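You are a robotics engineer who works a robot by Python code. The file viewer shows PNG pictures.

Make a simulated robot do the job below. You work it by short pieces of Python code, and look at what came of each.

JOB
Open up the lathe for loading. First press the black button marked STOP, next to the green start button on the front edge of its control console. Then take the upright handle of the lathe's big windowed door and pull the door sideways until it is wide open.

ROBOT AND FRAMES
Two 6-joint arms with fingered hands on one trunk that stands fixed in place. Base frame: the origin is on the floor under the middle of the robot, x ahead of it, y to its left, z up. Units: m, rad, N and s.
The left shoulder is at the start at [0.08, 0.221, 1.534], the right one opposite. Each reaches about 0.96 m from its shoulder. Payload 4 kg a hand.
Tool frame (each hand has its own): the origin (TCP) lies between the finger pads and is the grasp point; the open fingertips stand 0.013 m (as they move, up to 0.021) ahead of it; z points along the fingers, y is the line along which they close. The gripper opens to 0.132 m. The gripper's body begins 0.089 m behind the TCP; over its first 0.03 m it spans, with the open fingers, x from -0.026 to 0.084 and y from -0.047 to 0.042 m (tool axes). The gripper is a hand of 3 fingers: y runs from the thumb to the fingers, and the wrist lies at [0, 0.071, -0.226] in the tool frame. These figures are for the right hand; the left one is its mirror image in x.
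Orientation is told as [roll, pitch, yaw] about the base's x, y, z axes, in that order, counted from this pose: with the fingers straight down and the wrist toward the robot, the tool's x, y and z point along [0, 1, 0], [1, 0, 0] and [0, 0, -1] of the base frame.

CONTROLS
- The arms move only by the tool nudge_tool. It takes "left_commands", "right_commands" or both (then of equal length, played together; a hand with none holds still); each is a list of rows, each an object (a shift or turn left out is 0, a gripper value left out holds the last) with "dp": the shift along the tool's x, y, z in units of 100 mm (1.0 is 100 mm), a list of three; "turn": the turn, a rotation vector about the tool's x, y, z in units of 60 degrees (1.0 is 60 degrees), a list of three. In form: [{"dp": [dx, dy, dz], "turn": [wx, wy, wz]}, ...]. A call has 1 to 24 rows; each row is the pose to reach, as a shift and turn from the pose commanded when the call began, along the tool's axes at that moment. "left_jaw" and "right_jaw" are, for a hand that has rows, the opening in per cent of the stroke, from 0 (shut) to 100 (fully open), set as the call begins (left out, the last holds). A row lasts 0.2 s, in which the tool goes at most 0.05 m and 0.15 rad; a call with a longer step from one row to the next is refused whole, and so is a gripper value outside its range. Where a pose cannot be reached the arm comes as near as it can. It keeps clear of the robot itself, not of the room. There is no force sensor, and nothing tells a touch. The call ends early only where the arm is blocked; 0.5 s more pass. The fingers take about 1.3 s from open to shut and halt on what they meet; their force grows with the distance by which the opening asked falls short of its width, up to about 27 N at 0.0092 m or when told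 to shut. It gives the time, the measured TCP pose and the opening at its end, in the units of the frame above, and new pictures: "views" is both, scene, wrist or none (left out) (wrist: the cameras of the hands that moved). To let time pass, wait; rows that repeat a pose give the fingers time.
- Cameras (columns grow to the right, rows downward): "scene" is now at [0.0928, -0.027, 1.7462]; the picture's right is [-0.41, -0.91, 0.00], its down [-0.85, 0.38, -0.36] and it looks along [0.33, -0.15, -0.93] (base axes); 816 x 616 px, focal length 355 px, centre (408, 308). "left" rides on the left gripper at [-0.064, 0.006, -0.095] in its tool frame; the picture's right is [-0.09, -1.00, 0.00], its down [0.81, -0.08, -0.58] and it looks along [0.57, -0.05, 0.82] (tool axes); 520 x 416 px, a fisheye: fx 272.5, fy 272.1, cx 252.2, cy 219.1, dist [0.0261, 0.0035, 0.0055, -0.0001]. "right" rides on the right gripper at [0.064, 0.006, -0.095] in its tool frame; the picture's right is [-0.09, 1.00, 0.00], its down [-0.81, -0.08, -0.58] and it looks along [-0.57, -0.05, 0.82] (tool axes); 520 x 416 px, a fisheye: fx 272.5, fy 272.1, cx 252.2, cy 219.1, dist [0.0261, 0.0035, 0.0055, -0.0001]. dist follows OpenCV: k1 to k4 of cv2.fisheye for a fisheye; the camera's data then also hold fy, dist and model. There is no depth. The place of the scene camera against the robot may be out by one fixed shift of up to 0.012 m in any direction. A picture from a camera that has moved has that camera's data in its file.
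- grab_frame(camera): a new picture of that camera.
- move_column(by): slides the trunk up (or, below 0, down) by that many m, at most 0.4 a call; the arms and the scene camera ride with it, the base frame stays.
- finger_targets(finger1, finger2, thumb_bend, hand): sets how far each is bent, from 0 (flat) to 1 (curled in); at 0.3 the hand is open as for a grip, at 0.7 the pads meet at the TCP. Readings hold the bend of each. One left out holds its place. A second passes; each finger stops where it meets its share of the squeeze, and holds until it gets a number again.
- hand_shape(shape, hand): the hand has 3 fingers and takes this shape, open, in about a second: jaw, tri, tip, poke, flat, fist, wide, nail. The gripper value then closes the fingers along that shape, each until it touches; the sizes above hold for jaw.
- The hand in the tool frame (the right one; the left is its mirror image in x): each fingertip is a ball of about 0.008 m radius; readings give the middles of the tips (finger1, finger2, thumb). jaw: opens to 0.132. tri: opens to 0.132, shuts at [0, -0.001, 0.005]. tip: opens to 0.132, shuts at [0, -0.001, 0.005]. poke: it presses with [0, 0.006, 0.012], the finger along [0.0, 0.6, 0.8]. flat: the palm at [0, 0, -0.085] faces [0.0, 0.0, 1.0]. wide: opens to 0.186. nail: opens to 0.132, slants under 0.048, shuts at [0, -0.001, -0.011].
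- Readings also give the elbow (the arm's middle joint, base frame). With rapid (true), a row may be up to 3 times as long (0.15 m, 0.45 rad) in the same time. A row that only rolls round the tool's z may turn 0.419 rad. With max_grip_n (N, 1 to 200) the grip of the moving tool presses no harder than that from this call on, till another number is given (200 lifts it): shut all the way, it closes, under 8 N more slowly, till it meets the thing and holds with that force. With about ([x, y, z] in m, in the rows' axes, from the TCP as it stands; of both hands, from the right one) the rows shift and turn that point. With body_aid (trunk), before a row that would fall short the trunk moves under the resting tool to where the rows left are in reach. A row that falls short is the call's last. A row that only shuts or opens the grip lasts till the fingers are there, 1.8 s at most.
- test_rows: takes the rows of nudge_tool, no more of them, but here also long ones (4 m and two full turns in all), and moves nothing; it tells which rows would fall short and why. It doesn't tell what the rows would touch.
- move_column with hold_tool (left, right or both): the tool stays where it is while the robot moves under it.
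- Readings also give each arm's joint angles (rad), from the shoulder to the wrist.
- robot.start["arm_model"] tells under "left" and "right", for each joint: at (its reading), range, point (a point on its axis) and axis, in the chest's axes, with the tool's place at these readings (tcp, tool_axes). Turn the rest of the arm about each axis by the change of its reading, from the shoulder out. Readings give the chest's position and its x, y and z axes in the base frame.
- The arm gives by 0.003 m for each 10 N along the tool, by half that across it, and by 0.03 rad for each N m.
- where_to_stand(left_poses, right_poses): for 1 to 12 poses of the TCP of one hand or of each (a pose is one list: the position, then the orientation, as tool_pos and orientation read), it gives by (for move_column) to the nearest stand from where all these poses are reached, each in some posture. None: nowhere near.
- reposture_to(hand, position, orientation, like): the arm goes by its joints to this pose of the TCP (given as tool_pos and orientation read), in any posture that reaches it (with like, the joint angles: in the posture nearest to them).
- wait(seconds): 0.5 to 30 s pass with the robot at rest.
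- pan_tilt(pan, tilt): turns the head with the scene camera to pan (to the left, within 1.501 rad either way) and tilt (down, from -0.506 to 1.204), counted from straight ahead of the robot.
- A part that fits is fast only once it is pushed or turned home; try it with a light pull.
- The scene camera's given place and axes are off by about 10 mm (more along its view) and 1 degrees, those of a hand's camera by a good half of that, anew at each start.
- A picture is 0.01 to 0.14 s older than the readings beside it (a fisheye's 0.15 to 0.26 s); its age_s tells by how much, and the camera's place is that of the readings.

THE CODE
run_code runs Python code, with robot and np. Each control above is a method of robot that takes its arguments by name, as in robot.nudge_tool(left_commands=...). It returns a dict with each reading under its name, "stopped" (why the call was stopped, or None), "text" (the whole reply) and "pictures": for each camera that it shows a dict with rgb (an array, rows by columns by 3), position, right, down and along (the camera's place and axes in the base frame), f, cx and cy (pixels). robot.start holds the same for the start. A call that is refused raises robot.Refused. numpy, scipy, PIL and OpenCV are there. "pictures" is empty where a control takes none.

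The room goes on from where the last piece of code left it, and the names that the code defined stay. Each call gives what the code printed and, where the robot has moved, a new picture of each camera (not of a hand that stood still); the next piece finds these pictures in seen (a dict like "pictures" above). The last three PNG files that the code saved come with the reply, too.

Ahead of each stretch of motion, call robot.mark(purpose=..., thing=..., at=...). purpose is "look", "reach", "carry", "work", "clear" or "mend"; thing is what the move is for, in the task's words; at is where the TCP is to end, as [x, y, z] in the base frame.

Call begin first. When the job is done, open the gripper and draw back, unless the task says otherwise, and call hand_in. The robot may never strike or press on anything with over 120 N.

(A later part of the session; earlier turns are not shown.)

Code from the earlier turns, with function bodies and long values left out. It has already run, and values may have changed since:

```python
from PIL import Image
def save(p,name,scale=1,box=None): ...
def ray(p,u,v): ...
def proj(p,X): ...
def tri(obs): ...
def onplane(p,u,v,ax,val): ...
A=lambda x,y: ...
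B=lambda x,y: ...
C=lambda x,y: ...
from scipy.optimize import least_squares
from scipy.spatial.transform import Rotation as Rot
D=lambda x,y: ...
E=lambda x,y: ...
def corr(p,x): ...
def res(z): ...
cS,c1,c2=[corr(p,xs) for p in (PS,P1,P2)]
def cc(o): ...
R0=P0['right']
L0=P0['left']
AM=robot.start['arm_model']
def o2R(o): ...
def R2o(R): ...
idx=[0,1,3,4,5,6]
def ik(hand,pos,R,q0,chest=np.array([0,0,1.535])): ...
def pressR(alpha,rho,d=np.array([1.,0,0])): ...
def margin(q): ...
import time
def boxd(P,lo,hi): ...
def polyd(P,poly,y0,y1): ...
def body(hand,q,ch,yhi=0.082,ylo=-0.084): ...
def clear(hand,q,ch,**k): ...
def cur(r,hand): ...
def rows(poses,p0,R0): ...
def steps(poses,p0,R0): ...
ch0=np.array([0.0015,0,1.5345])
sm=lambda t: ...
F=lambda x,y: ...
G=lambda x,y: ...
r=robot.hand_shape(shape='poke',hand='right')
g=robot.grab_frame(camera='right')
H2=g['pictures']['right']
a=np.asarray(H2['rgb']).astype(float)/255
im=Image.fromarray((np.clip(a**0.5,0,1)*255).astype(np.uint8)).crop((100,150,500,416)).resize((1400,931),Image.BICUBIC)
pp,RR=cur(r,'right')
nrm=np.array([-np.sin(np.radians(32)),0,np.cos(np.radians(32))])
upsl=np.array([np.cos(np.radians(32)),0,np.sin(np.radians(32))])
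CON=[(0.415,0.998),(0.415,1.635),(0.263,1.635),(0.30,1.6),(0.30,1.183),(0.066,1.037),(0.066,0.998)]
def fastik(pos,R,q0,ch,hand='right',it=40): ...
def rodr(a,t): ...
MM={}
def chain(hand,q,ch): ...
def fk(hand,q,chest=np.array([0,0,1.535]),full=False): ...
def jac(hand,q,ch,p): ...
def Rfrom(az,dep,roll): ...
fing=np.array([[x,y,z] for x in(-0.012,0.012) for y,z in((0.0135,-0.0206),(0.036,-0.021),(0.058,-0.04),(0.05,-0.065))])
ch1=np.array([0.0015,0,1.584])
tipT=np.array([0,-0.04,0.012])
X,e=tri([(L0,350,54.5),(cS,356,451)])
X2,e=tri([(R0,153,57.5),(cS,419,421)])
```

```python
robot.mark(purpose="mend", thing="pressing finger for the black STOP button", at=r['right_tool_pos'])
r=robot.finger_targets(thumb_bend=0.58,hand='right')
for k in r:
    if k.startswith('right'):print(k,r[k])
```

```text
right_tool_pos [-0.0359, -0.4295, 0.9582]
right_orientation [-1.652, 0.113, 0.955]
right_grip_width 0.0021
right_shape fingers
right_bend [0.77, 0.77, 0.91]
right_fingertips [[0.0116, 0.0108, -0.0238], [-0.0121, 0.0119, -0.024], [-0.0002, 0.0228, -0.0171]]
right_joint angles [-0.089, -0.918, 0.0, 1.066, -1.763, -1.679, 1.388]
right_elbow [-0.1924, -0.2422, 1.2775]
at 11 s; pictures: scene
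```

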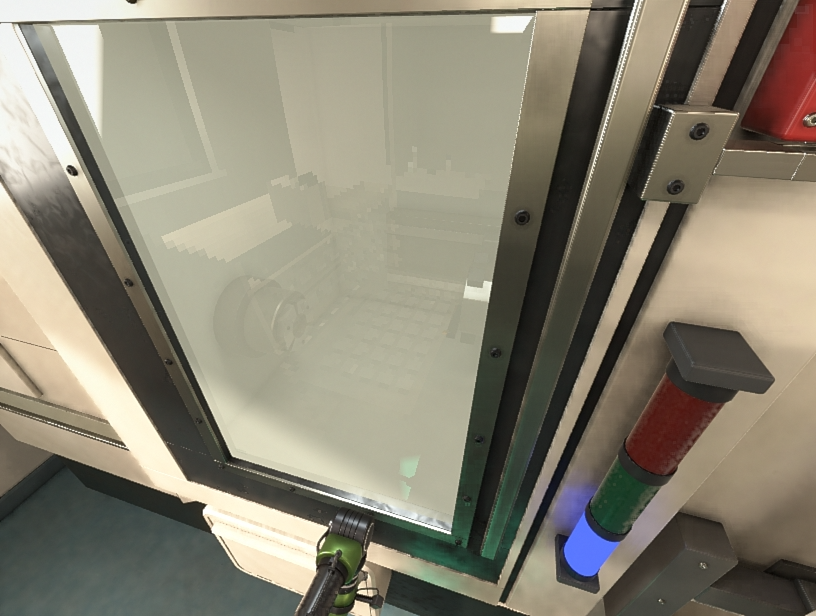

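```python
def handpic(hand='right',gam=0.6,sc=2.5,name='a.png',box=None):
    p=robot.grab_frame(camera=hand)['pictures'][hand]
    a=np.asarray(p['rgb']).astype(float)/255
    im=Image.fromarray((np.clip(a**gam,0,1)*255).astype(np.uint8))
    if box: im=im.crop(box)
    im.resize((int(im.width*sc),int(im.height*sc)),Image.BICUBIC).save(name);return p
H3=handpic()
print(r['text'])
```

```text
t: 11.0
left_tool_pos: [0.3625, 0.2208, 0.8022]
left_orientation: [0.0, 0.001, 0.0]
left_grip_width: 0.1318
left_shape: jaw
left_bend: [0.3, 0.3, 0.3]
left_fingertips: [[-0.0118, 0.0737, 0.0057], [0.0117, 0.0736, 0.0055], [0.0003, -0.0752, 0.0046]]
left_joint angles: [-0.002, -0.005, 0.0, 1.293, 0.0, -1.988, 0.002]
left_elbow: [0.1159, 0.2184, 1.1609]
right_tool_pos: [-0.0359, -0.4295, 0.9582]
right_orientation: [-1.652, 0.113, 0.955]
right_grip_width: 0.0021
right_shape: fingers
right_bend: [0.77, 0.77, 0.91]
right_fingertips: [[0.0116, 0.0108, -0.0238], [-0.0121, 0.0119, -0.024], [-0.0002, 0.0228, -0.0171]]
right_joint angles: [-0.089, -0.918, 0.0, 1.066, -1.763, -1.679, 1.388]
right_elbow: [-0.1924, -0.2422, 1.2775]
trunk travel left (down, up): [-0.787, 0.053]
chest position: [0.0005, -0.0001, 1.5342]
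chest axes: [[1.0, 0.0, 0.0001], [0.0, 1.0, 0.0002], [-0.0001, -0.0002, 1.0]]
head pan, tilt: [0.298, 0.6]
at 11 s; pictures: a.png
```

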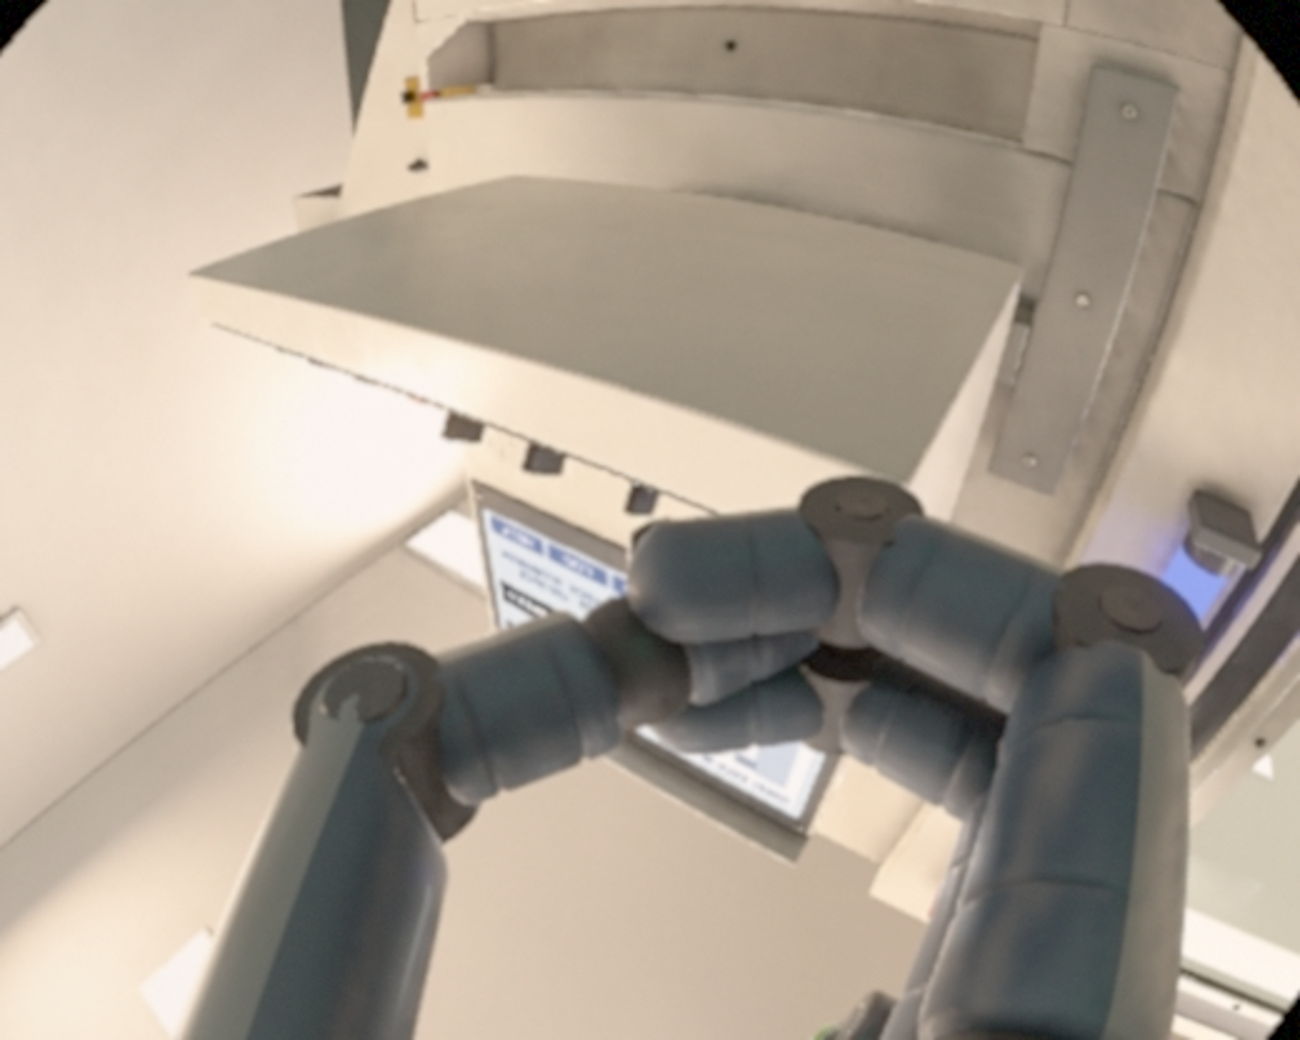

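```python
r=robot.finger_targets(finger1=0.55,finger2=1.0,thumb_bend=1.0,hand='right')
def show(r,h):
    print('t',r['t'],'stopped',r['stopped'])
    for k in r:
        if k.startswith(h):print(k,r[k])
show(r,'right')
H3=handpic()
```

```text
t 12.5 stopped None
right_tool_pos [-0.0359, -0.4295, 0.9582]
right_orientation [-1.652, 0.113, 0.955]
right_grip_width 0.0016
right_shape fingers
right_bend [0.75, 0.8, 0.94]
right_fingertips [[0.0118, 0.0085, -0.0153], [-0.0115, 0.0052, -0.0216], [-0.0004, 0.02, -0.0162]]
right_joint angles [-0.089, -0.918, 0.0, 1.066, -1.763, -1.679, 1.388]
right_elbow [-0.1924, -0.2422, 1.2775]
at 12 s; pictures: scene, a.png
```

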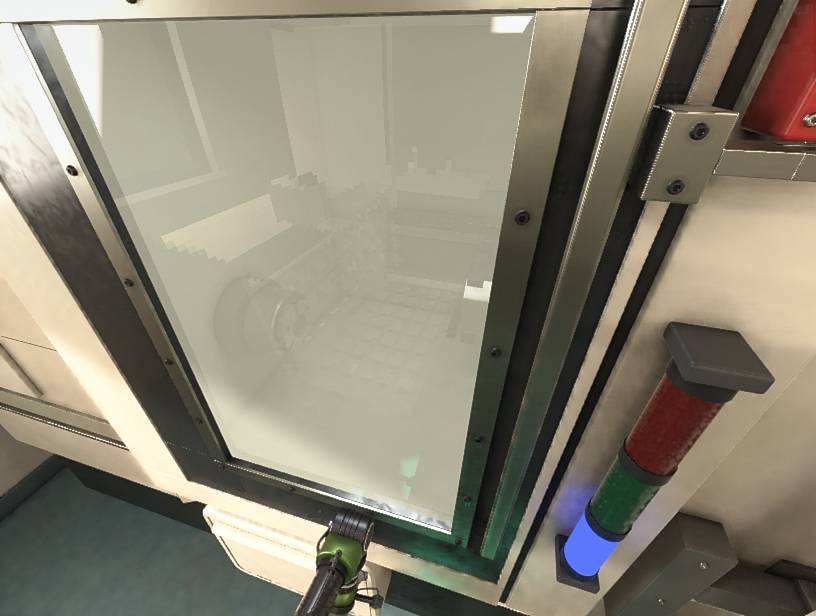

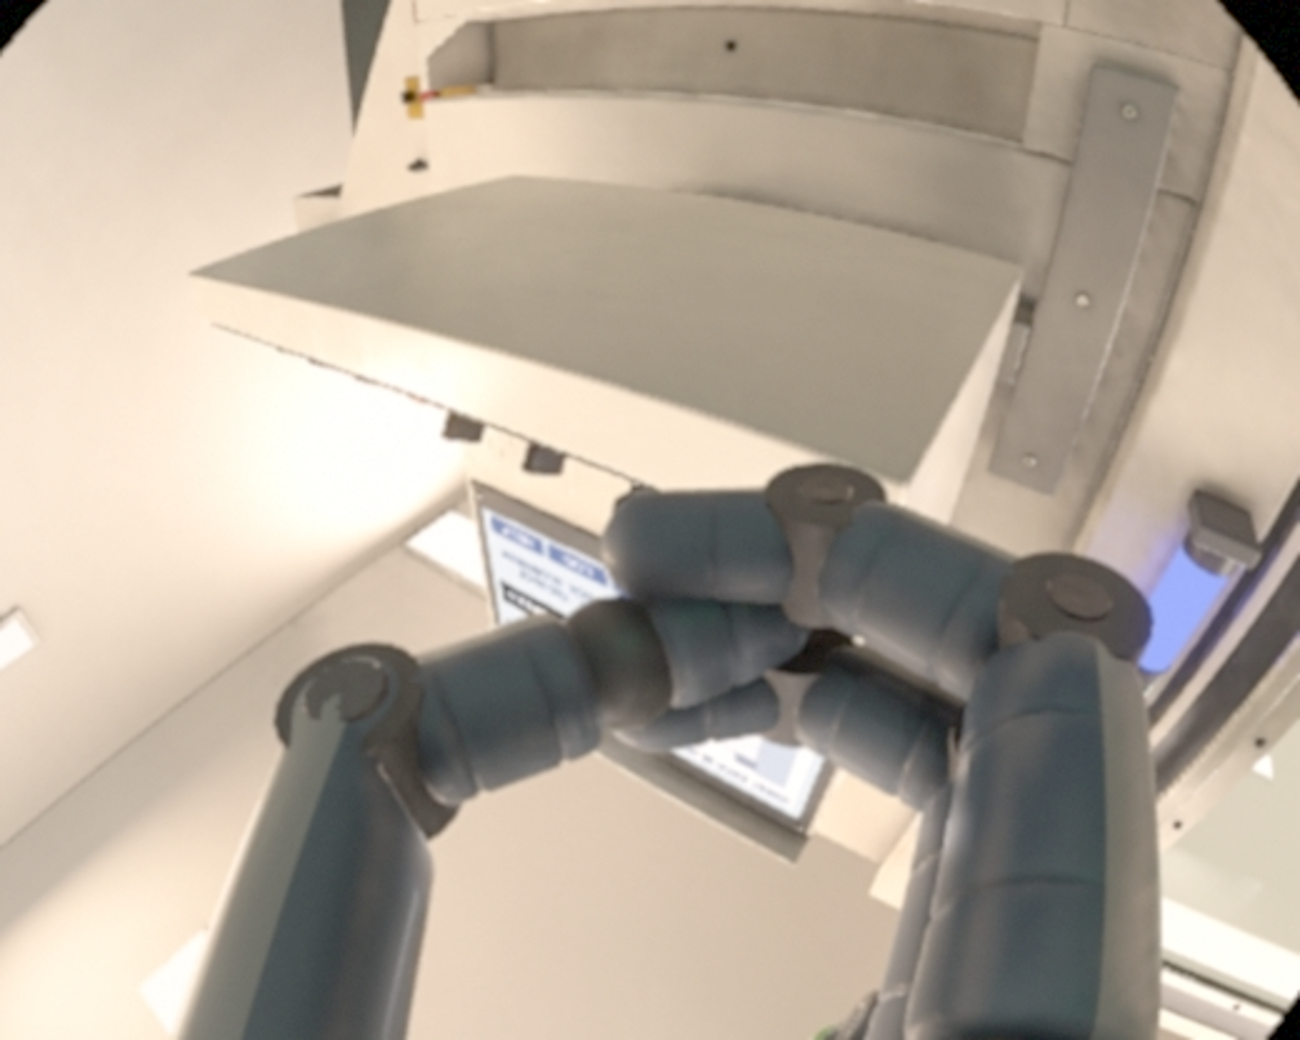

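```python
r=robot.hand_shape(shape='jaw',hand='right')
show(r,'right')
H3=handpic()
```

```text
t 13.4 stopped None
right_tool_pos [-0.0359, -0.4295, 0.9582]
right_orientation [-1.652, 0.113, 0.955]
right_grip_width 0.1297
right_shape jaw
right_bend [0.32, 0.34, 0.31]
right_fingertips [[0.0124, 0.0691, 0.0063], [-0.0124, 0.0668, 0.0066], [0.0003, -0.0686, 0.0068]]
right_joint angles [-0.089, -0.918, 0.0, 1.066, -1.763, -1.679, 1.388]
right_elbow [-0.1924, -0.2422, 1.2775]
at 13 s; pictures: scene, right, a.png
```

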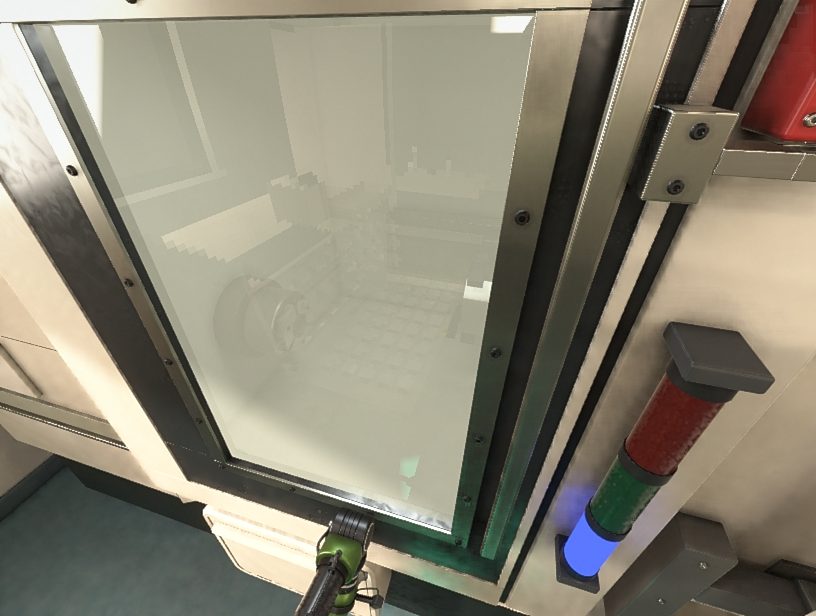

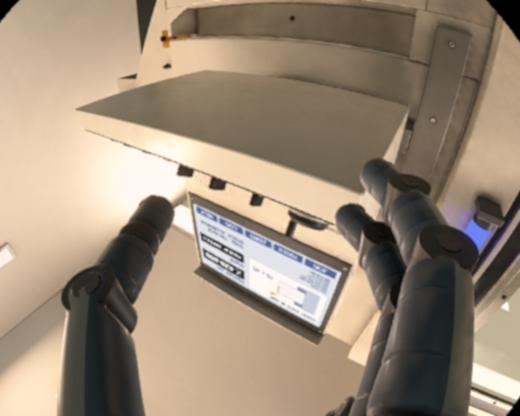

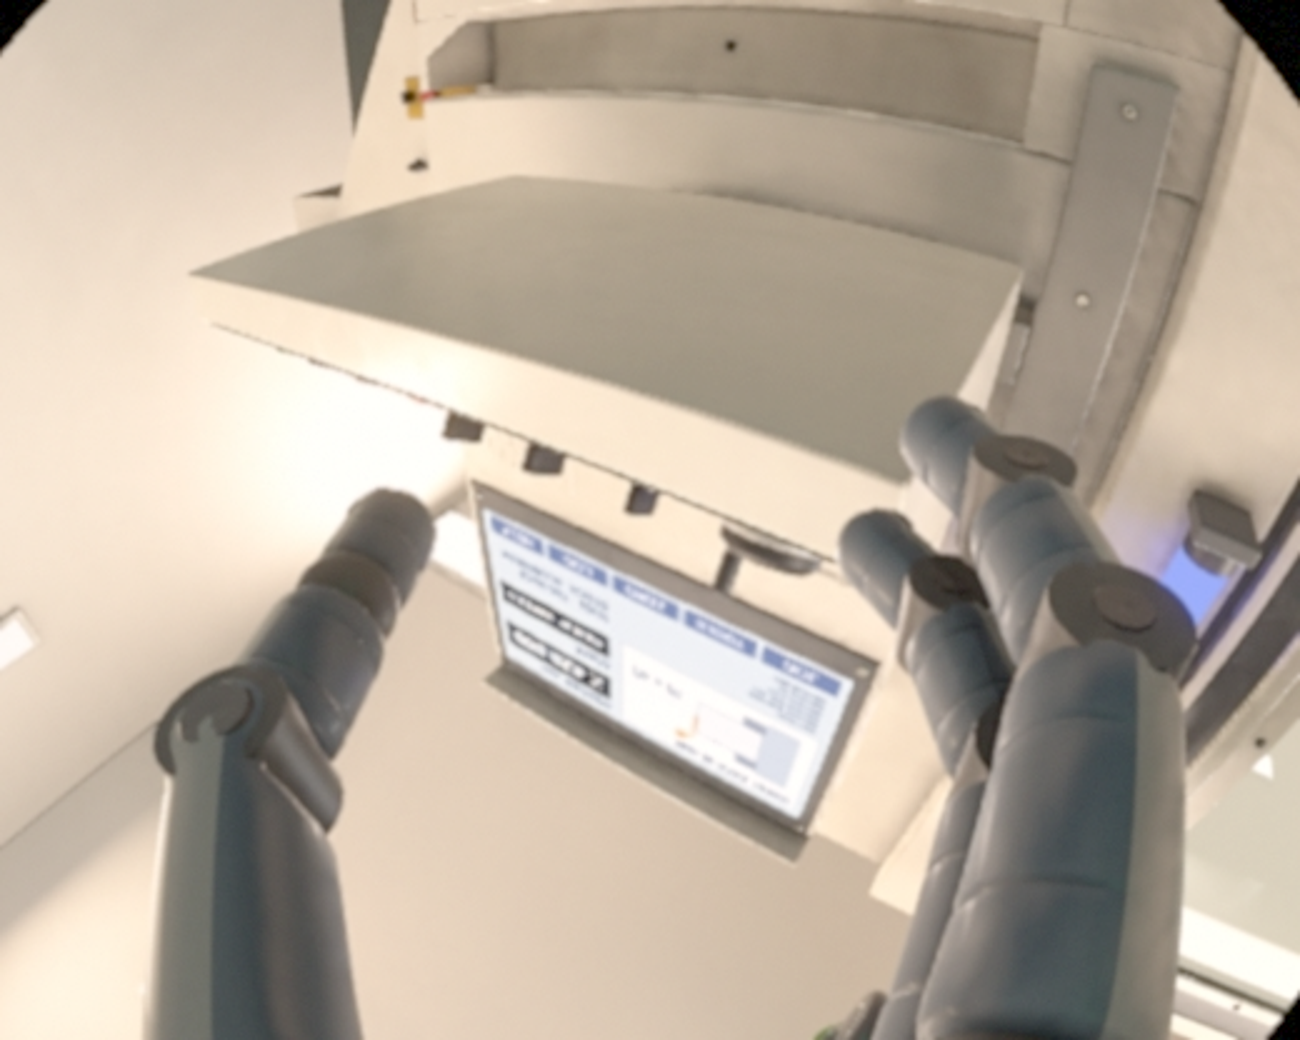

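```python
r=robot.finger_targets(finger1=0.92,finger2=0.92,thumb_bend=0.48,hand='right')
show(r,'right')
H3=handpic()
```

```text
t 14.8 stopped None
right_tool_pos [-0.0359, -0.4295, 0.9582]
right_orientation [-1.652, 0.113, 0.955]
right_grip_width 0.0324
right_shape fingers
right_bend [0.74, 0.74, 0.48]
right_fingertips [[0.0113, -0.0006, -0.0005], [-0.0126, -0.0009, 0.0007], [-0.0003, -0.0444, 0.0037]]
right_joint angles [-0.089, -0.918, 0.0, 1.066, -1.763, -1.679, 1.388]
right_elbow [-0.1924, -0.2422, 1.2775]
at 15 s; pictures: scene, right, a.png
```

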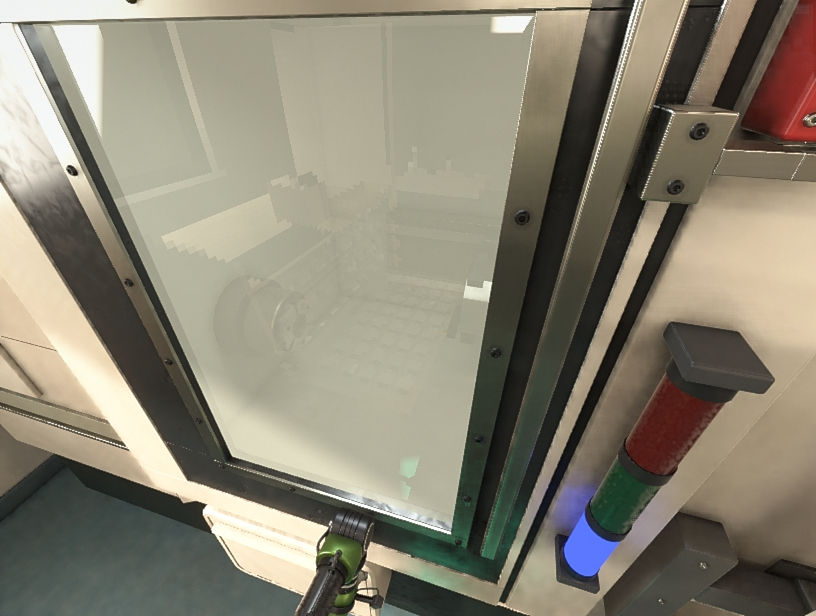

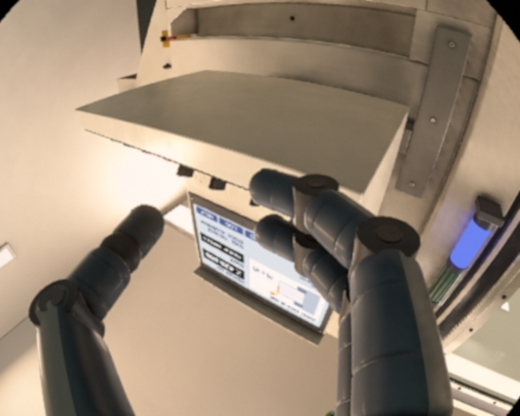

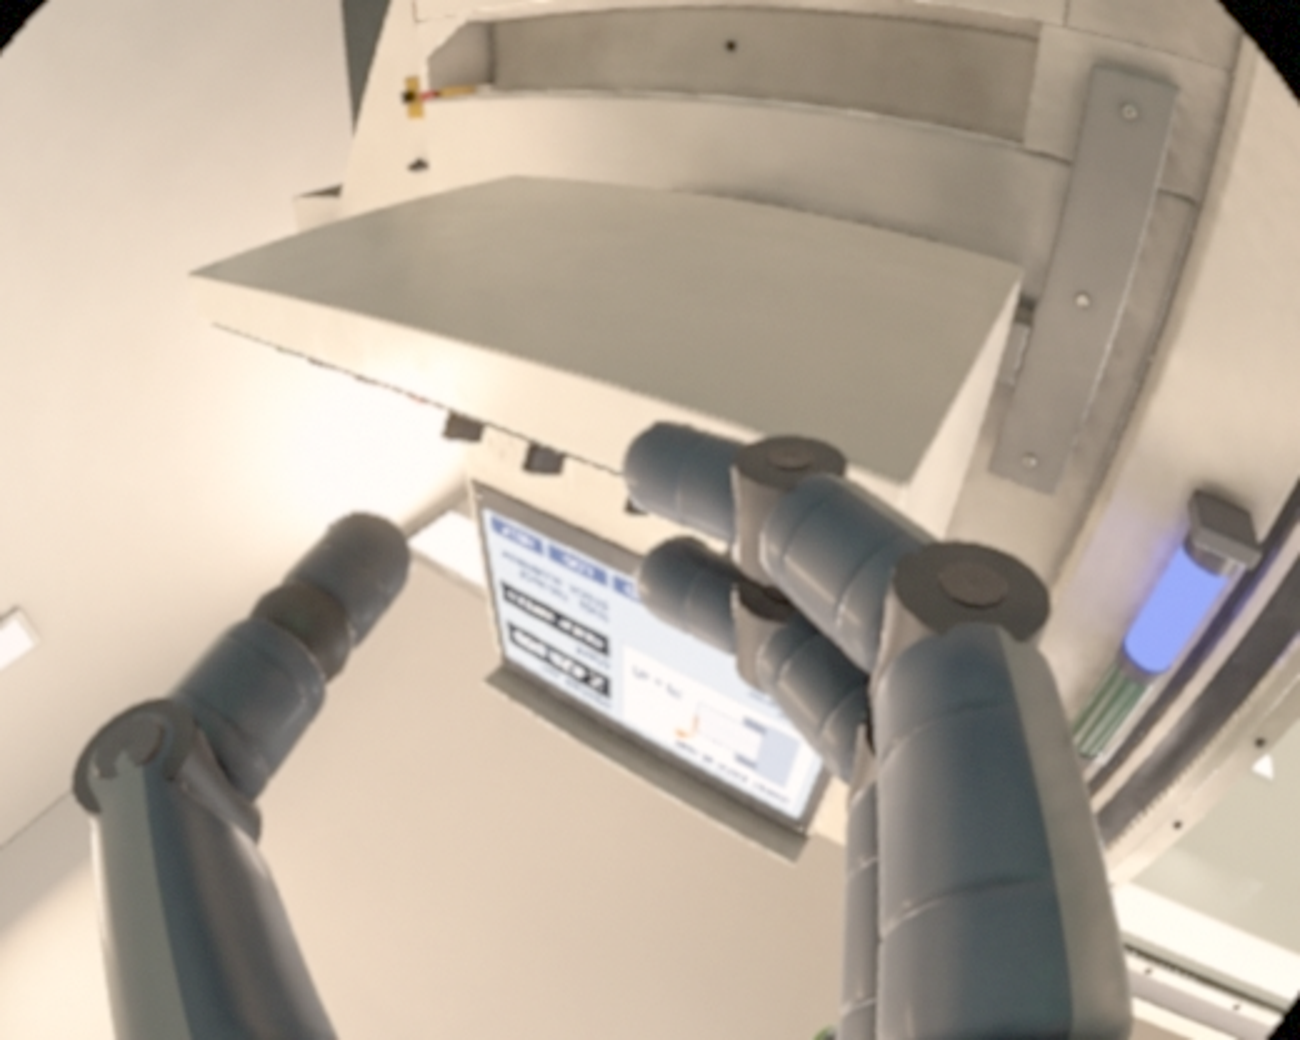

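```python
from scipy.interpolate import BSpline
def sdpoly(P2d,poly):
    poly=np.array(poly);a=poly;b=np.roll(poly,-1,0);e=b-a
    w=P2d[:,None,:]-a[None];t=np.clip((w*e).sum(-1)/(e*e).sum(-1),0,1)
    d=np.linalg.norm(w-t[...,None]*e,axis=-1).min(1)
    cr=e[None,:,0]*w[...,1]-e[None,:,1]*w[...,0];ins=(cr>0).all(1)|(cr<0).all(1)
    return np.where(ins,-d,d)
def sdprism(P,poly,y0,y1):
    a=sdpoly(P[:,[0,2]],poly);b=np.maximum(y0-P[:,1],P[:,1]-y1)
    return np.hypot(np.maximum(a,0),np.maximum(b,0))+np.minimum(np.maximum(a,b),0)
def sdbox(P,lo,hi):
    q=np.maximum(np.array(lo)-P,P-np.array(hi));return np.linalg.norm(np.maximum(q,0),axis=1)+np.minimum(q.max(1),0)
WED=[(0.415,0.998),(0.415,1.183),(0.30,1.183),(0.066,1.037),(0.066,0.998)]
KNB=[(0.075,1.04),(0.30,1.183),(0.275,1.225),(0.055,1.088)]
def sdroom(P):
    return np.minimum.reduce([sdprism(P,WED,-0.875,-0.397),sdprism(P,KNB,-0.86,-0.41),sdbox(P,(0.298,-0.875,1.1),(0.415,-0.395,1.635)),sdbox(P,(0.26,-0.875,1.625),(0.415,-0.393,1.64)),
        sdbox(P,(0.405,-0.205,1.15),(0.5,-0.14,1.6)),0.474-P[:,0]])
HP=np.array([[0.064,0.006,-0.105,0.03],[0,-0.044,0.004,0.01],[0,-0.065,-0.04,0.012],[0,-0.045,-0.08,0.015]]+[[x,y,z,0.012] for x in(-0.012,0.012) for y,z in((0,0),(0.025,-0.01),(0.05,-0.035),(0.04,-0.08))])
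def spheres(hand,q,ch,HP=HP):
    p,R,J,_=chain(hand,q,ch);t6=np.linspace(0,1,5)[:,None];t7=np.linspace(0,1,7)[:,None];t4=np.linspace(0,1,4)[:,None]
    P=np.vstack([J[1]*(1-t6)+J[3]*t6,J[3]*(1-t7)+J[5]*t7,J[5]*(1-t4)+(p+R@[0,0,-0.11])*t4,p+HP[:,:3]@R.T])
    return P,np.r_[[0.06]*5,[0.05]*7,[0.047]*4,HP[:,3]],p,R,J
def optimise(hand,qa,qb,mid,ch,N=32,marg=0.045,room=sdroom,HP=HP,extra=None):
    nc=len(mid)+2;k=3;kn=np.r_[[0]*k,np.linspace(0,1,nc-k+1),[1]*k]
    Bm=BSpline.design_matrix(np.linspace(0,1,N+1),kn,k).toarray();rg=np.array(AM[hand]['range'])
    def Q(x,Bm=Bm):
        Cn=np.vstack([qa[idx],x.reshape(-1,6),qb[idx]]);q=np.zeros((len(Bm),7));q[:,idx]=Bm@Cn;return q
    def f(x):
        q=Q(x);S=[spheres(hand,qi,ch,HP) for qi in q]
        P=np.vstack([s[0] for s in S]);rad=np.concatenate([s[1] for s in S])
        d=(room(P)-rad).reshape(N+1,-1)
        dc=(sdbox(P,(-0.5,-0.13,0),(-0.06,0.13,1.6))-rad).reshape(N+1,-1)
        ps=np.array([s[2] for s in S]);Rs=Rot.from_matrix(np.array([s[3] for s in S]));dr=(Rs[1:]*Rs[:-1].inv()).as_rotvec()
        W=np.array([s[4][5] for s in S]);rr=np.linalg.norm(W[:,:2]-S[0][4][0][:2],axis=1)
        out=[np.diff(q[:,idx],axis=0).ravel(),4*np.diff(q[:,idx],2,axis=0).ravel(),6*np.diff(ps,axis=0).ravel(),1.2*dr.ravel(),
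             25*np.maximum(marg-d[1:-1],0).ravel(),25*np.maximum(0.02-dc[1:-1],0).ravel(),
             12*np.maximum(0.08-(q[1:-1,idx]-rg[idx,0]),0).ravel(),12*np.maximum(0.08-(rg[idx,1]-q[1:-1,idx]),0).ravel(),
             15*np.diff(q[:,0])*np.exp(-(rr[1:]/0.06)**2)]
        if extra: out.append(extra(q,S))
        return np.concatenate(out)
    s=least_squares(f,np.array(mid,float).ravel(),max_nfev=40)
    return lambda ts:Q(s.x,BSpline.design_matrix(np.array(ts),kn,k).toarray())
def report(hand,qq,ch,room=sdroom,HP=HP):
    rg=np.array(AM[hand]['range'])
    for i,q in enumerate(qq):
        P,rad,p,R,J=spheres(hand,q,ch,HP);d=room(P)-rad
        print(i,np.round(q[idx],2),'tcp',np.round(p,3),'wr',np.round(J[5],2),'el',np.round(J[3],2),'clr %.3f(%d) col %.3f m %.2f'%(d.min(),d.argmin(),(sdbox(P,(-0.5,-0.13,0),(-0.06,0.13,1.6))-rad).min(),min(min(q[i]-rg[i,0],rg[i,1]-q[i]) for i in idx)))
tipT=np.array([0,-0.044,0.004])
def Rpress(tilt_out=12,dep=58):
    R=Rfrom(0,dep,0);return Rot.from_rotvec(R[:,1]*np.radians(-tilt_out)).as_matrix()@R
Rp=Rpress();print(Rp)
for yb in(-0.67,-0.75,-0.82):
    for h in (0.09,0):
        q,e=fastik(np.array([0.095,yb,1.07])+h*nrm-Rp@tipT,Rp,[1.6,0.5,0,1.5,0,-1.7,-1.6],ch0);print(yb,h,np.round(q,2),e,margin(q))
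```

```text
[[ 0.1102  0.848   0.5183]
 [ 0.9781 -0.     -0.2079]
 [-0.1763  0.5299 -0.8295]]
-0.67 0.09 [ 1.7   0.27  0.    2.09 -0.15 -2.17 -1.68] 1.818136309194027e-08 -0.16144826944904667
-0.67 0 [ 1.59  0.15  0.    1.99 -0.16 -1.97 -1.54] 8.952716239940043e-06 0.03740355761521719
-0.75 0.09 [ 1.68  0.44  0.    1.81 -0.15 -2.07 -1.64] 4.00263186795057e-07 -0.06205555490355508
-0.75 0 [ 1.58  0.34  0.    1.72 -0.16 -1.89 -1.52] 5.9279588177165815e-08 0.11510285358499561
-0.82 0.09 [ 1.67  0.6   0.    1.53 -0.14 -1.95 -1.61] 5.9122005125437e-08 0.05405212532770354
-0.82 0 [ 1.58  0.52  0.    1.43 -0.15 -1.79 -1.5 ] 2.348541687340109e-08 0.21937257581587488
at 15 s; pictures: none, as the robot has not moved
```

```python
def Rpress(psi=40,tilt=8):
    R=Rfrom(0,58,psi);return Rot.from_rotvec(upsl*np.radians(-tilt)).as_matrix()@R
for psi,tilt in((40,8),(55,0),(55,10),(30,20)):
  Rp=Rpress(psi,tilt);print(psi,tilt)
  for yb in(-0.67,-0.75,-0.82):
    for h in (0.08,0):
        q,e=fastik(np.array([0.095,yb,1.07])+h*nrm-Rp@tipT,Rp,[1.6,0.5,0,1.5,0,-1.7,-2],ch0);print('  ',yb,h,np.round(q,2),round(margin(q),2))
Rp=Rpress(40,12)
qb,e=fastik(np.array([0.095,-0.72,1.07])+0.085*nrm-Rp@tipT,Rp,[1.6,0.5,0,1.5,0,-1.7,-2],ch0)
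qa=np.array(r['right_joint angles'])
mid=[[-0.09,-1.0,1.3,-1.7,-1.8,1.2],[-0.05,-1.07,1.9,-1.6,-1.9,0.8],[0,-1.0,2.4,-1.5,-1.9,0.3],[0.05,-0.5,2.45,-1.1,-1.9,-0.3],[0.6,-0.3,2.45,-0.8,-1.9,-0.9],[1.3,-0.15,2.4,-0.4,-1.8,-1.5],[1.6,0.15,2.1,-0.1,-1.8,-2.0]]
t0=time.time();Qf=optimise('right',qa,qb,mid,ch0,N=30);print(time.time()-t0)
report('right',Qf(np.linspace(0,1,31)),ch0)
```

```text
40 8
   -0.67 0.08 [ 1.76  0.09  0.    2.22  0.05 -1.77 -2.24] 0.1
   -0.67 0 [ 1.64 -0.02  0.    2.12 -0.01 -1.56 -2.14] 0.22
   -0.75 0.08 [ 1.73  0.28  0.    1.97  0.03 -1.7  -2.21] 0.14
   -0.75 0 [ 1.63  0.18  0.    1.88 -0.02 -1.52 -2.13] 0.24
   -0.82 0.08 [ 1.71  0.44  0.    1.72  0.02 -1.61 -2.2 ] 0.16
   -0.82 0 [ 1.62  0.36  0.    1.63 -0.02 -1.44 -2.12] 0.25
55 0
   -0.67 0.08 [ 1.83  0.13  0.    2.17  0.23 -1.77 -2.52] 0.04
   -0.67 0 [ 1.71  0.02  0.    2.08  0.17 -1.56 -2.47] 0.16
   -0.75 0.08 [ 1.78  0.31  0.    1.92  0.2  -1.69 -2.5 ] 0.09
   -0.75 0 [ 1.69  0.21  0.    1.83  0.15 -1.5  -2.45] 0.18
   -0.82 0.08 [ 1.75  0.47  0.    1.66  0.19 -1.6  -2.5 ] 0.12
   -0.82 0 [ 1.67  0.39  0.    1.58  0.15 -1.42 -2.45] 0.2
55 10
   -0.67 0.08 [ 1.82  0.01  0.    2.26  0.2  -1.58 -2.46] 0.04
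   -0.67 0 [ 1.7  -0.1   0.    2.16  0.12 -1.35 -2.39] 0.17
   -0.75 0.08 [ 1.77  0.19  0.    2.03  0.17 -1.53 -2.43] 0.09
   -0.75 0 [ 1.67  0.1   0.    1.93  0.11 -1.33 -2.37] 0.2
   -0.82 0.08 [ 1.74  0.36  0.    1.79  0.15 -1.45 -2.42] 0.12
   -0.82 0 [ 1.66  0.28  0.    1.7   0.1  -1.27 -2.36] 0.21
30 20
   -0.67 0.08 [ 1.72  0.    0.    2.29 -0.07 -1.67 -1.97] 0.15
   -0.67 0 [ 1.58 -0.1   0.    2.18 -0.14 -1.46 -1.84] 0.28
   -0.75 0.08 [ 1.69  0.19  0.    2.05 -0.08 -1.62 -1.95] 0.18
   -0.75 0 [ 1.58  0.1   0.    1.95 -0.15 -1.44 -1.83] 0.29
   -0.82 0.08 [ 1.67  0.35  0.    1.82 -0.09 -1.55 -1.93] 0.2
   -0.82 0 [ 1.58  0.28  0.    1.71 -0.15 -1.38 -1.82] 0.29
23.92475414276123
0 [-0.09 -0.92  1.07 -1.76 -1.68  1.39] tcp [-0.037 -0.43   0.959] wr [-0.18 -0.24  0.93] el [-0.19 -0.25  1.28] clr 0.089(21) col 0.043 m 0.23
1 [-0.04 -0.97  1.15 -1.88 -1.76  1.28] tcp [-0.032 -0.408  0.99 ] wr [-0.18 -0.23  0.95] el [-0.21 -0.23  1.29] clr 0.083(21) col 0.037 m 0.18
2 [-0.01 -1.01  1.23 -1.99 -1.82  1.17] tcp [-0.019 -0.388  1.017] wr [-0.18 -0.22  0.96] el [-0.22 -0.22  1.3 ] clr 0.074(20) col 0.032 m 0.14
3 [ 0.01 -1.04  1.32 -2.1  -1.86  1.05] tcp [-0.    -0.371  1.041] wr [-0.17 -0.22  0.97] el [-0.22 -0.22  1.31] clr 0.058(24) col 0.027 m 0.11
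4 [ 0.03 -1.06  1.4  -2.2  -1.9   0.93] tcp [ 0.022 -0.357  1.065] wr [-0.15 -0.21  0.98] el [-0.23 -0.21  1.32] clr 0.043(17) col 0.022 m 0.10
5 [ 0.04 -1.07  1.5  -2.29 -1.92  0.79] tcp [ 0.046 -0.349  1.089] wr [-0.12 -0.21  0.99] el [-0.23 -0.21  1.32] clr 0.039(17) col 0.020 m 0.08
6 [ 0.04 -1.08  1.6  -2.35 -1.93  0.64] tcp [ 0.07  -0.346  1.116] wr [-0.09 -0.21  1.01] el [-0.23 -0.21  1.32] clr 0.045(24) col 0.018 m 0.07
7 [ 0.04 -1.08  1.71 -2.4  -1.93  0.48] tcp [ 0.093 -0.348  1.145] wr [-0.06 -0.21  1.03] el [-0.23 -0.21  1.32] clr 0.046(24) col 0.018 m 0.07
8 [ 0.04 -1.08  1.82 -2.43 -1.93  0.31] tcp [ 0.114 -0.354  1.176] wr [-0.03 -0.22  1.05] el [-0.23 -0.21  1.32] clr 0.041(16) col 0.019 m 0.08
9 [ 0.04 -1.06  1.93 -2.44 -1.92  0.15] tcp [ 0.132 -0.364  1.207] wr [ 0.01 -0.22  1.07] el [-0.23 -0.21  1.32] clr 0.041(16) col 0.019 m 0.09
10 [ 0.03 -1.03  2.03 -2.44 -1.91 -0.02] tcp [ 0.146 -0.377  1.235] wr [ 0.04 -0.22  1.09] el [-0.22 -0.21  1.31] clr 0.047(16) col 0.021 m 0.09
11 [ 0.03 -0.99  2.11 -2.43 -1.9  -0.19] tcp [ 0.158 -0.391  1.259] wr [ 0.08 -0.22  1.11] el [-0.21 -0.21  1.3 ] clr 0.044(26) col 0.022 m 0.10
12 [ 0.03 -0.93  2.18 -2.4  -1.9  -0.35] tcp [ 0.167 -0.405  1.278] wr [ 0.11 -0.22  1.14] el [-0.2  -0.21  1.28] clr 0.043(26) col 0.023 m 0.11
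13 [ 0.03 -0.86  2.24 -2.36 -1.89 -0.5 ] tcp [ 0.175 -0.418  1.292] wr [ 0.15 -0.22  1.16] el [-0.18 -0.21  1.26] clr 0.045(26) col 0.024 m 0.12
14 [ 0.03 -0.79  2.3  -2.32 -1.89 -0.65] tcp [ 0.181 -0.429  1.301] wr [ 0.18 -0.22  1.18] el [-0.16 -0.21  1.24] clr 0.047(26) col 0.024 m 0.12
15 [ 0.03 -0.71  2.34 -2.28 -1.9  -0.79] tcp [ 0.186 -0.439  1.307] wr [ 0.21 -0.22  1.21] el [-0.14 -0.21  1.23] clr 0.050(26) col 0.025 m 0.11
16 [ 0.03 -0.63  2.38 -2.24 -1.91 -0.93] tcp [ 0.19  -0.446  1.31 ] wr [ 0.23 -0.23  1.23] el [-0.11 -0.21  1.21] clr 0.051(26) col 0.025 m 0.10
17 [ 0.05 -0.55  2.42 -2.19 -1.92 -1.05] tcp [ 0.192 -0.452  1.309] wr [ 0.25 -0.23  1.26] el [-0.08 -0.21  1.2 ] clr 0.046(22) col 0.023 m 0.08
18 [ 0.09 -0.48  2.45 -2.13 -1.93 -1.17] tcp [ 0.192 -0.46   1.304] wr [ 0.27 -0.24  1.28] el [-0.06 -0.21  1.18] clr 0.044(22) col 0.019 m 0.08
19 [ 0.16 -0.43  2.47 -2.05 -1.93 -1.27] tcp [ 0.186 -0.471  1.295] wr [ 0.28 -0.25  1.3 ] el [-0.04 -0.2   1.18] clr 0.047(26) col 0.014 m 0.08
20 [ 0.28 -0.39  2.49 -1.94 -1.9  -1.36] tcp [ 0.173 -0.487  1.281] wr [ 0.28 -0.28  1.31] el [-0.03 -0.19  1.17] clr 0.040(14) col 0.010 m 0.08
21 [ 0.45 -0.38  2.5  -1.81 -1.85 -1.44] tcp [ 0.148 -0.507  1.262] wr [ 0.27 -0.31  1.32] el [-0.01 -0.18  1.17] clr 0.032(13) col 0.005 m 0.07
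22 [ 0.66 -0.37  2.51 -1.65 -1.78 -1.5 ] tcp [ 0.114 -0.526  1.238] wr [ 0.24 -0.35  1.32] el [-0.   -0.16  1.17] clr 0.022(11) col 0.006 m 0.06
23 [ 0.88 -0.37  2.5  -1.47 -1.71 -1.56] tcp [ 0.078 -0.54   1.211] wr [ 0.21 -0.38  1.32] el [ 0.02 -0.14  1.17] clr 0.035(11) col 0.017 m 0.06
24 [ 1.09 -0.35  2.49 -1.28 -1.65 -1.63] tcp [ 0.048 -0.552  1.184] wr [ 0.18 -0.41  1.32] el [ 0.04 -0.14  1.17] clr 0.045(26) col 0.037 m 0.07
25 [ 1.27 -0.3   2.47 -1.07 -1.6  -1.7 ] tcp [ 0.032 -0.567  1.164] wr [ 0.15 -0.44  1.33] el [ 0.06 -0.15  1.17] clr 0.044(26) col 0.059 m 0.10
26 [ 1.41 -0.22  2.43 -0.86 -1.58 -1.79] tcp [ 0.031 -0.594  1.155] wr [ 0.12 -0.47  1.34] el [ 0.07 -0.18  1.16] clr 0.045(25) col 0.081 m 0.13
27 [ 1.51 -0.11  2.38 -0.65 -1.59 -1.89] tcp [ 0.041 -0.627  1.157] wr [ 0.1  -0.5   1.35] el [ 0.08 -0.22  1.16] clr 0.044(25) col 0.104 m 0.18
28 [ 1.59  0.    2.32 -0.43 -1.61 -1.99] tcp [ 0.056 -0.659  1.163] wr [ 0.07 -0.54  1.36] el [ 0.08 -0.26  1.16] clr 0.046(25) col 0.106 m 0.25
29 [ 1.66  0.1   2.23 -0.2  -1.64 -2.09] tcp [ 0.071 -0.683  1.166] wr [ 0.05 -0.57  1.37] el [ 0.07 -0.3   1.17] clr 0.044(24) col 0.106 m 0.20
30 [ 1.74  0.17  2.11  0.03 -1.68 -2.19] tcp [ 0.08  -0.692  1.158] wr [ 0.01 -0.6   1.37] el [ 0.06 -0.32  1.17] clr 0.033(24) col 0.106 m 0.13
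at 15 s; pictures: none, as the robot has not moved
```

```python
def spheres(hand,q,ch,HP=HP):
    p,R,J,_=chain(hand,q,ch);t6=np.linspace(0,1,5)[:,None];t7=np.linspace(0,1,7)[:,None];t4=np.linspace(0,1,4)[:,None]
    P=np.vstack([J[1]*(1-t6)+J[3]*t6,J[3]*(1-t7)+J[5]*t7,J[5]*(1-t4)+(p+R@[0,0,-0.11])*t4,p+HP[:,:3]@R.T])
    return P,np.r_[[0.05]*5,[0.045]*6,0.052,[0.047]*4,HP[:,3]],p,R,J
def resample(hand,Qf,ch,t0=0,t1=1,dp=0.04,dr=0.125,dq=0.2,n=None,ease=True):
    ts=np.linspace(t0,t1,401);q=Qf(ts);Fk=[fk(hand,qi,ch) for qi in q]
    ps=np.array([f[0] for f in Fk]);Rs=Rot.from_matrix(np.array([f[1] for f in Fk]))
    ds=np.maximum.reduce([np.linalg.norm(np.diff(ps,axis=0),axis=1)/dp,(Rs[1:]*Rs[:-1].inv()).magnitude()/dr,np.abs(np.diff(q,axis=0)).max(1)/dq])
    s=np.r_[0,np.cumsum(ds)]
    if n is None:n=int(np.ceil(s[-1]))+(1 if ease else 0)
    w=np.ones(n)
    if ease:w[0]=w[-1]=0.5
    tt=np.interp(np.cumsum(w)/w.sum()*s[-1],s,ts);qq=Qf(tt)
    return tt,qq,[fk(hand,qi,ch) for qi in qq]
qb,e=fastik(np.array([0.095,-0.72,1.07])+0.10*nrm-Rp@tipT,Rp,qb,ch0)
mid=Qf([0.06,0.17,0.33,0.5,0.67,0.83,0.94])[:,idx]
Qf=optimise('right',qa,qb,mid,ch0,N=34,marg=0.055)
tt,qq,path=resample('right',Qf,ch0);report('right',qq,ch0)
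p0,Rr0=cur(r,'right');print(len(path),steps(path,p0,Rr0))
t24,q24,path24=resample('right',Qf,ch0,n=24,ease=False)
print(robot.test_rows(right_commands=rows(path24,p0,Rr0))['text'])
```

```text
0 [-0.07 -0.93  1.09 -1.82 -1.71  1.34] tcp [-0.033 -0.42   0.968] wr [-0.18 -0.24  0.94] el [-0.2  -0.24  1.28] clr 0.084(21) col 0.050 m 0.22
1 [-0.03 -0.96  1.14 -1.93 -1.76  1.24] tcp [-0.025 -0.4    0.985] wr [-0.18 -0.23  0.95] el [-0.21 -0.23  1.29] clr 0.078(20) col 0.046 m 0.19
2 [-0.   -0.99  1.18 -2.05 -1.81  1.13] tcp [-0.016 -0.38   1.001] wr [-0.18 -0.22  0.95] el [-0.21 -0.22  1.3 ] clr 0.071(20) col 0.039 m 0.16
3 [ 0.03 -1.01  1.23 -2.16 -1.85  1.02] tcp [-0.004 -0.361  1.017] wr [-0.18 -0.21  0.96] el [-0.22 -0.21  1.3 ] clr 0.066(24) col 0.032 m 0.14
4 [ 0.05 -1.04  1.29 -2.27 -1.88  0.89] tcp [ 0.01  -0.344  1.033] wr [-0.17 -0.21  0.97] el [-0.22 -0.21  1.31] clr 0.061(17) col 0.026 m 0.12
5 [ 0.06 -1.05  1.38 -2.37 -1.91  0.75] tcp [ 0.031 -0.331  1.054] wr [-0.16 -0.21  0.98] el [-0.23 -0.2   1.32] clr 0.050(17) col 0.021 m 0.10
6 [ 0.07 -1.07  1.48 -2.46 -1.92  0.6 ] tcp [ 0.055 -0.326  1.081] wr [-0.13 -0.21  0.99] el [-0.23 -0.2   1.32] clr 0.055(17) col 0.019 m 0.08
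7 [ 0.07 -1.08  1.59 -2.51 -1.93  0.45] tcp [ 0.08  -0.326  1.111] wr [-0.1  -0.21  1.01] el [-0.23 -0.2   1.32] clr 0.062(24) col 0.018 m 0.08
8 [ 0.07 -1.08  1.7  -2.55 -1.93  0.3 ] tcp [ 0.102 -0.331  1.144] wr [-0.06 -0.21  1.02] el [-0.23 -0.2   1.32] clr 0.059(24) col 0.019 m 0.07
9 [ 0.06 -1.07  1.81 -2.57 -1.93  0.15] tcp [ 0.121 -0.339  1.177] wr [-0.03 -0.21  1.04] el [-0.23 -0.2   1.32] clr 0.051(16) col 0.021 m 0.08
10 [ 0.06 -1.06  1.92 -2.58 -1.92  0.01] tcp [ 0.135 -0.351  1.209] wr [ 0.   -0.22  1.07] el [-0.23 -0.2   1.32] clr 0.055(16) col 0.022 m 0.09
11 [ 0.06 -1.05  2.01 -2.57 -1.91 -0.13] tcp [ 0.144 -0.364  1.237] wr [ 0.03 -0.22  1.09] el [-0.23 -0.2   1.31] clr 0.057(26) col 0.022 m 0.10
12 [ 0.06 -1.02  2.09 -2.54 -1.9  -0.27] tcp [ 0.15  -0.378  1.259] wr [ 0.06 -0.22  1.11] el [-0.22 -0.2   1.31] clr 0.053(26) col 0.023 m 0.11
13 [ 0.06 -0.99  2.15 -2.51 -1.89 -0.4 ] tcp [ 0.153 -0.392  1.277] wr [ 0.09 -0.22  1.13] el [-0.21 -0.2   1.3 ] clr 0.053(26) col 0.024 m 0.12
14 [ 0.06 -0.94  2.21 -2.47 -1.88 -0.53] tcp [ 0.156 -0.405  1.291] wr [ 0.11 -0.22  1.15] el [-0.2  -0.21  1.28] clr 0.056(26) col 0.025 m 0.12
15 [ 0.05 -0.89  2.27 -2.43 -1.88 -0.66] tcp [ 0.159 -0.417  1.302] wr [ 0.14 -0.22  1.17] el [-0.19 -0.21  1.27] clr 0.061(26) col 0.028 m 0.12
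16 [ 0.04 -0.82  2.32 -2.39 -1.89 -0.79] tcp [ 0.163 -0.426  1.311] wr [ 0.17 -0.22  1.19] el [-0.17 -0.21  1.25] clr 0.064(26) col 0.032 m 0.11
17 [ 0.02 -0.74  2.36 -2.35 -1.91 -0.91] tcp [ 0.168 -0.433  1.316] wr [ 0.2  -0.22  1.21] el [-0.15 -0.22  1.23] clr 0.066(26) col 0.036 m 0.10
18 [ 0.02 -0.66  2.39 -2.31 -1.92 -1.03] tcp [ 0.173 -0.439  1.318] wr [ 0.22 -0.22  1.23] el [-0.12 -0.22  1.22] clr 0.065(26) col 0.037 m 0.09
19 [ 0.03 -0.59  2.42 -2.26 -1.93 -1.13] tcp [ 0.176 -0.445  1.316] wr [ 0.24 -0.23  1.25] el [-0.1  -0.22  1.2 ] clr 0.063(22) col 0.035 m 0.08
20 [ 0.07 -0.53  2.45 -2.2  -1.93 -1.22] tcp [ 0.177 -0.452  1.31 ] wr [ 0.26 -0.23  1.27] el [-0.08 -0.21  1.19] clr 0.059(22) col 0.030 m 0.08
21 [ 0.13 -0.48  2.47 -2.12 -1.92 -1.31] tcp [ 0.174 -0.463  1.302] wr [ 0.27 -0.25  1.29] el [-0.06 -0.2   1.18] clr 0.057(26) col 0.023 m 0.09
22 [ 0.23 -0.44  2.49 -2.03 -1.9  -1.38] tcp [ 0.164 -0.477  1.291] wr [ 0.27 -0.27  1.3 ] el [-0.04 -0.19  1.18] clr 0.052(14) col 0.014 m 0.08
23 [ 0.36 -0.42  2.5  -1.93 -1.86 -1.43] tcp [ 0.146 -0.493  1.277] wr [ 0.27 -0.29  1.31] el [-0.03 -0.18  1.18] clr 0.045(13) col 0.006 m 0.07
24 [ 0.52 -0.41  2.5  -1.82 -1.81 -1.48] tcp [ 0.121 -0.509  1.26 ] wr [ 0.25 -0.32  1.31] el [-0.02 -0.16  1.18] clr 0.036(11) col 0.001 m 0.06
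25 [ 0.69 -0.41  2.51 -1.69 -1.76 -1.52] tcp [ 0.091 -0.522  1.24 ] wr [ 0.23 -0.35  1.31] el [-0.01 -0.15  1.18] clr 0.028(11) col 0.004 m 0.06
26 [ 0.87 -0.41  2.5  -1.55 -1.71 -1.56] tcp [ 0.06  -0.531  1.218] wr [ 0.21 -0.37  1.31] el [ 0.01 -0.13  1.18] clr 0.039(11) col 0.017 m 0.06
27 [ 1.05 -0.4   2.5  -1.4  -1.65 -1.6 ] tcp [ 0.031 -0.537  1.195] wr [ 0.18 -0.4   1.31] el [ 0.03 -0.13  1.17] clr 0.057(26) col 0.035 m 0.07
28 [ 1.22 -0.37  2.48 -1.24 -1.61 -1.65] tcp [ 0.01  -0.544  1.173] wr [ 0.15 -0.42  1.32] el [ 0.05 -0.13  1.17] clr 0.055(26) col 0.055 m 0.08
29 [ 1.37 -0.32  2.47 -1.06 -1.58 -1.71] tcp [-0.001 -0.557  1.157] wr [ 0.12 -0.44  1.32] el [ 0.06 -0.14  1.17] clr 0.054(26) col 0.073 m 0.10
30 [ 1.47 -0.25  2.44 -0.89 -1.57 -1.78] tcp [ 0.001 -0.58   1.15 ] wr [ 0.1  -0.46  1.33] el [ 0.07 -0.17  1.16] clr 0.054(26) col 0.089 m 0.13
31 [ 1.55 -0.16  2.41 -0.72 -1.57 -1.86] tcp [ 0.011 -0.607  1.152] wr [ 0.09 -0.49  1.34] el [ 0.08 -0.2   1.16] clr 0.054(25) col 0.104 m 0.16
32 [ 1.59 -0.08  2.37 -0.57 -1.59 -1.93] tcp [ 0.024 -0.633  1.158] wr [ 0.07 -0.51  1.35] el [ 0.08 -0.23  1.16] clr 0.055(25) col 0.116 m 0.20
33 [ 1.63 -0.    2.33 -0.42 -1.61 -2.  ] tcp [ 0.039 -0.656  1.165] wr [ 0.06 -0.53  1.37] el [ 0.08 -0.26  1.16] clr 0.056(25) col 0.116 m 0.23
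34 [ 1.67  0.07  2.28 -0.29 -1.64 -2.07] tcp [ 0.052 -0.673  1.171] wr [ 0.05 -0.55  1.37] el [ 0.07 -0.28  1.16] clr 0.057(25) col 0.116 m 0.20
35 [ 1.7   0.13  2.22 -0.15 -1.67 -2.12] tcp [ 0.063 -0.685  1.174] wr [ 0.03 -0.57  1.38] el [ 0.07 -0.31  1.17] clr 0.054(24) col 0.116 m 0.17
36 [ 1.74  0.18  2.16 -0.02 -1.7  -2.18] tcp [ 0.07  -0.691  1.173] wr [ 0.02 -0.59  1.38] el [ 0.06 -0.32  1.17] clr 0.050(24) col 0.116 m 0.13
37 [ 1.76  0.19  2.12  0.04 -1.72 -2.2 ] tcp [ 0.072 -0.692  1.171] wr [ 0.01 -0.6   1.38] el [ 0.06 -0.33  1.17] clr 0.048(24) col 0.116 m 0.10
38 (np.float64(0.039350574403540374), 0.12305096335129469)
right hand would fall short: row 15, 16, 17, 18, 19, 20, 21, 22, 23, 24 (row 15: the arm would meet the robot's body; short by 0.007 m and 0.035 rad; another posture of the arm reaches the last pose; with body_aid the robot looks for a place from which the rows are in reach)
right fingertips at the last pose, as now bent (base frame): [[0.066, -0.683, 1.166], [0.077, -0.702, 1.176], [0.041, -0.722, 1.155]]
at 15 s; pictures: scene
```

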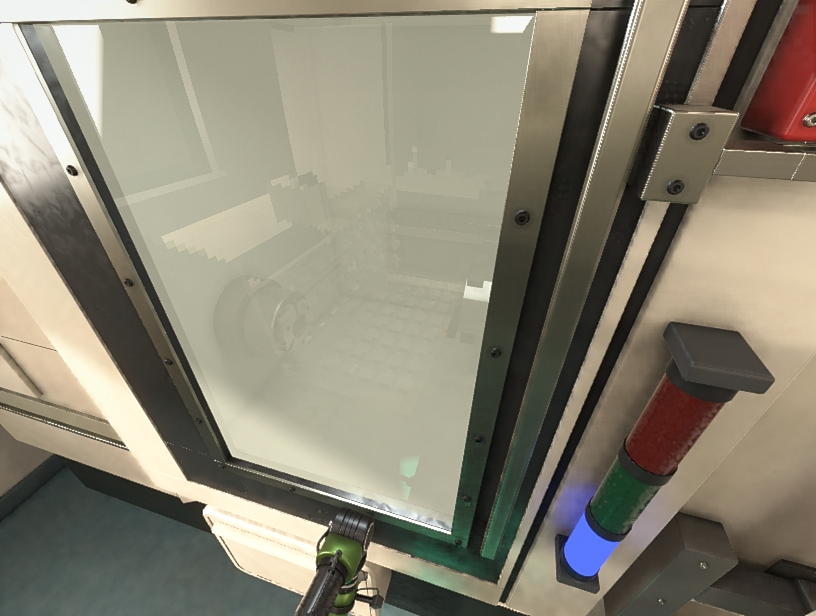

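```python
pre_t,pre_q,pre=resample('right',Qf,ch0,t1=tt[19],n=12,ease=False)
def probe(qlist):
    ps=pre+[fk('right',np.array(q),ch0) for q in qlist]
    return robot.test_rows(right_commands=rows(ps,p0,Rr0))['text'].split('\n')[0][:170]
for q4 in (2.5,2.3):
  for q2 in(-0.38,-0.32,-0.26,-0.2):
    ql=[[y,q2,0,q4,-2.1+0.7*y,-1.85,-1.3-0.3*y] for y in np.linspace(0.05,1.7,12)]
    print(q4,q2,probe(ql))
print(np.linspace(0.05,1.7,12))
```

```text
2.5 -0.38 every row is in reach
2.5 -0.32 every row is in reach
2.5 -0.26 every row is in reach
2.5 -0.2 every row is in reach
2.3 -0.38 every row is in reach
2.3 -0.32 every row is in reach
2.3 -0.26 every row is in reach
2.3 -0.2 every row is in reach
[0.05 0.2  0.35 0.5  0.65 0.8  0.95 1.1  1.25 1.4  1.55 1.7 ]
at 15 s; pictures: scene
```

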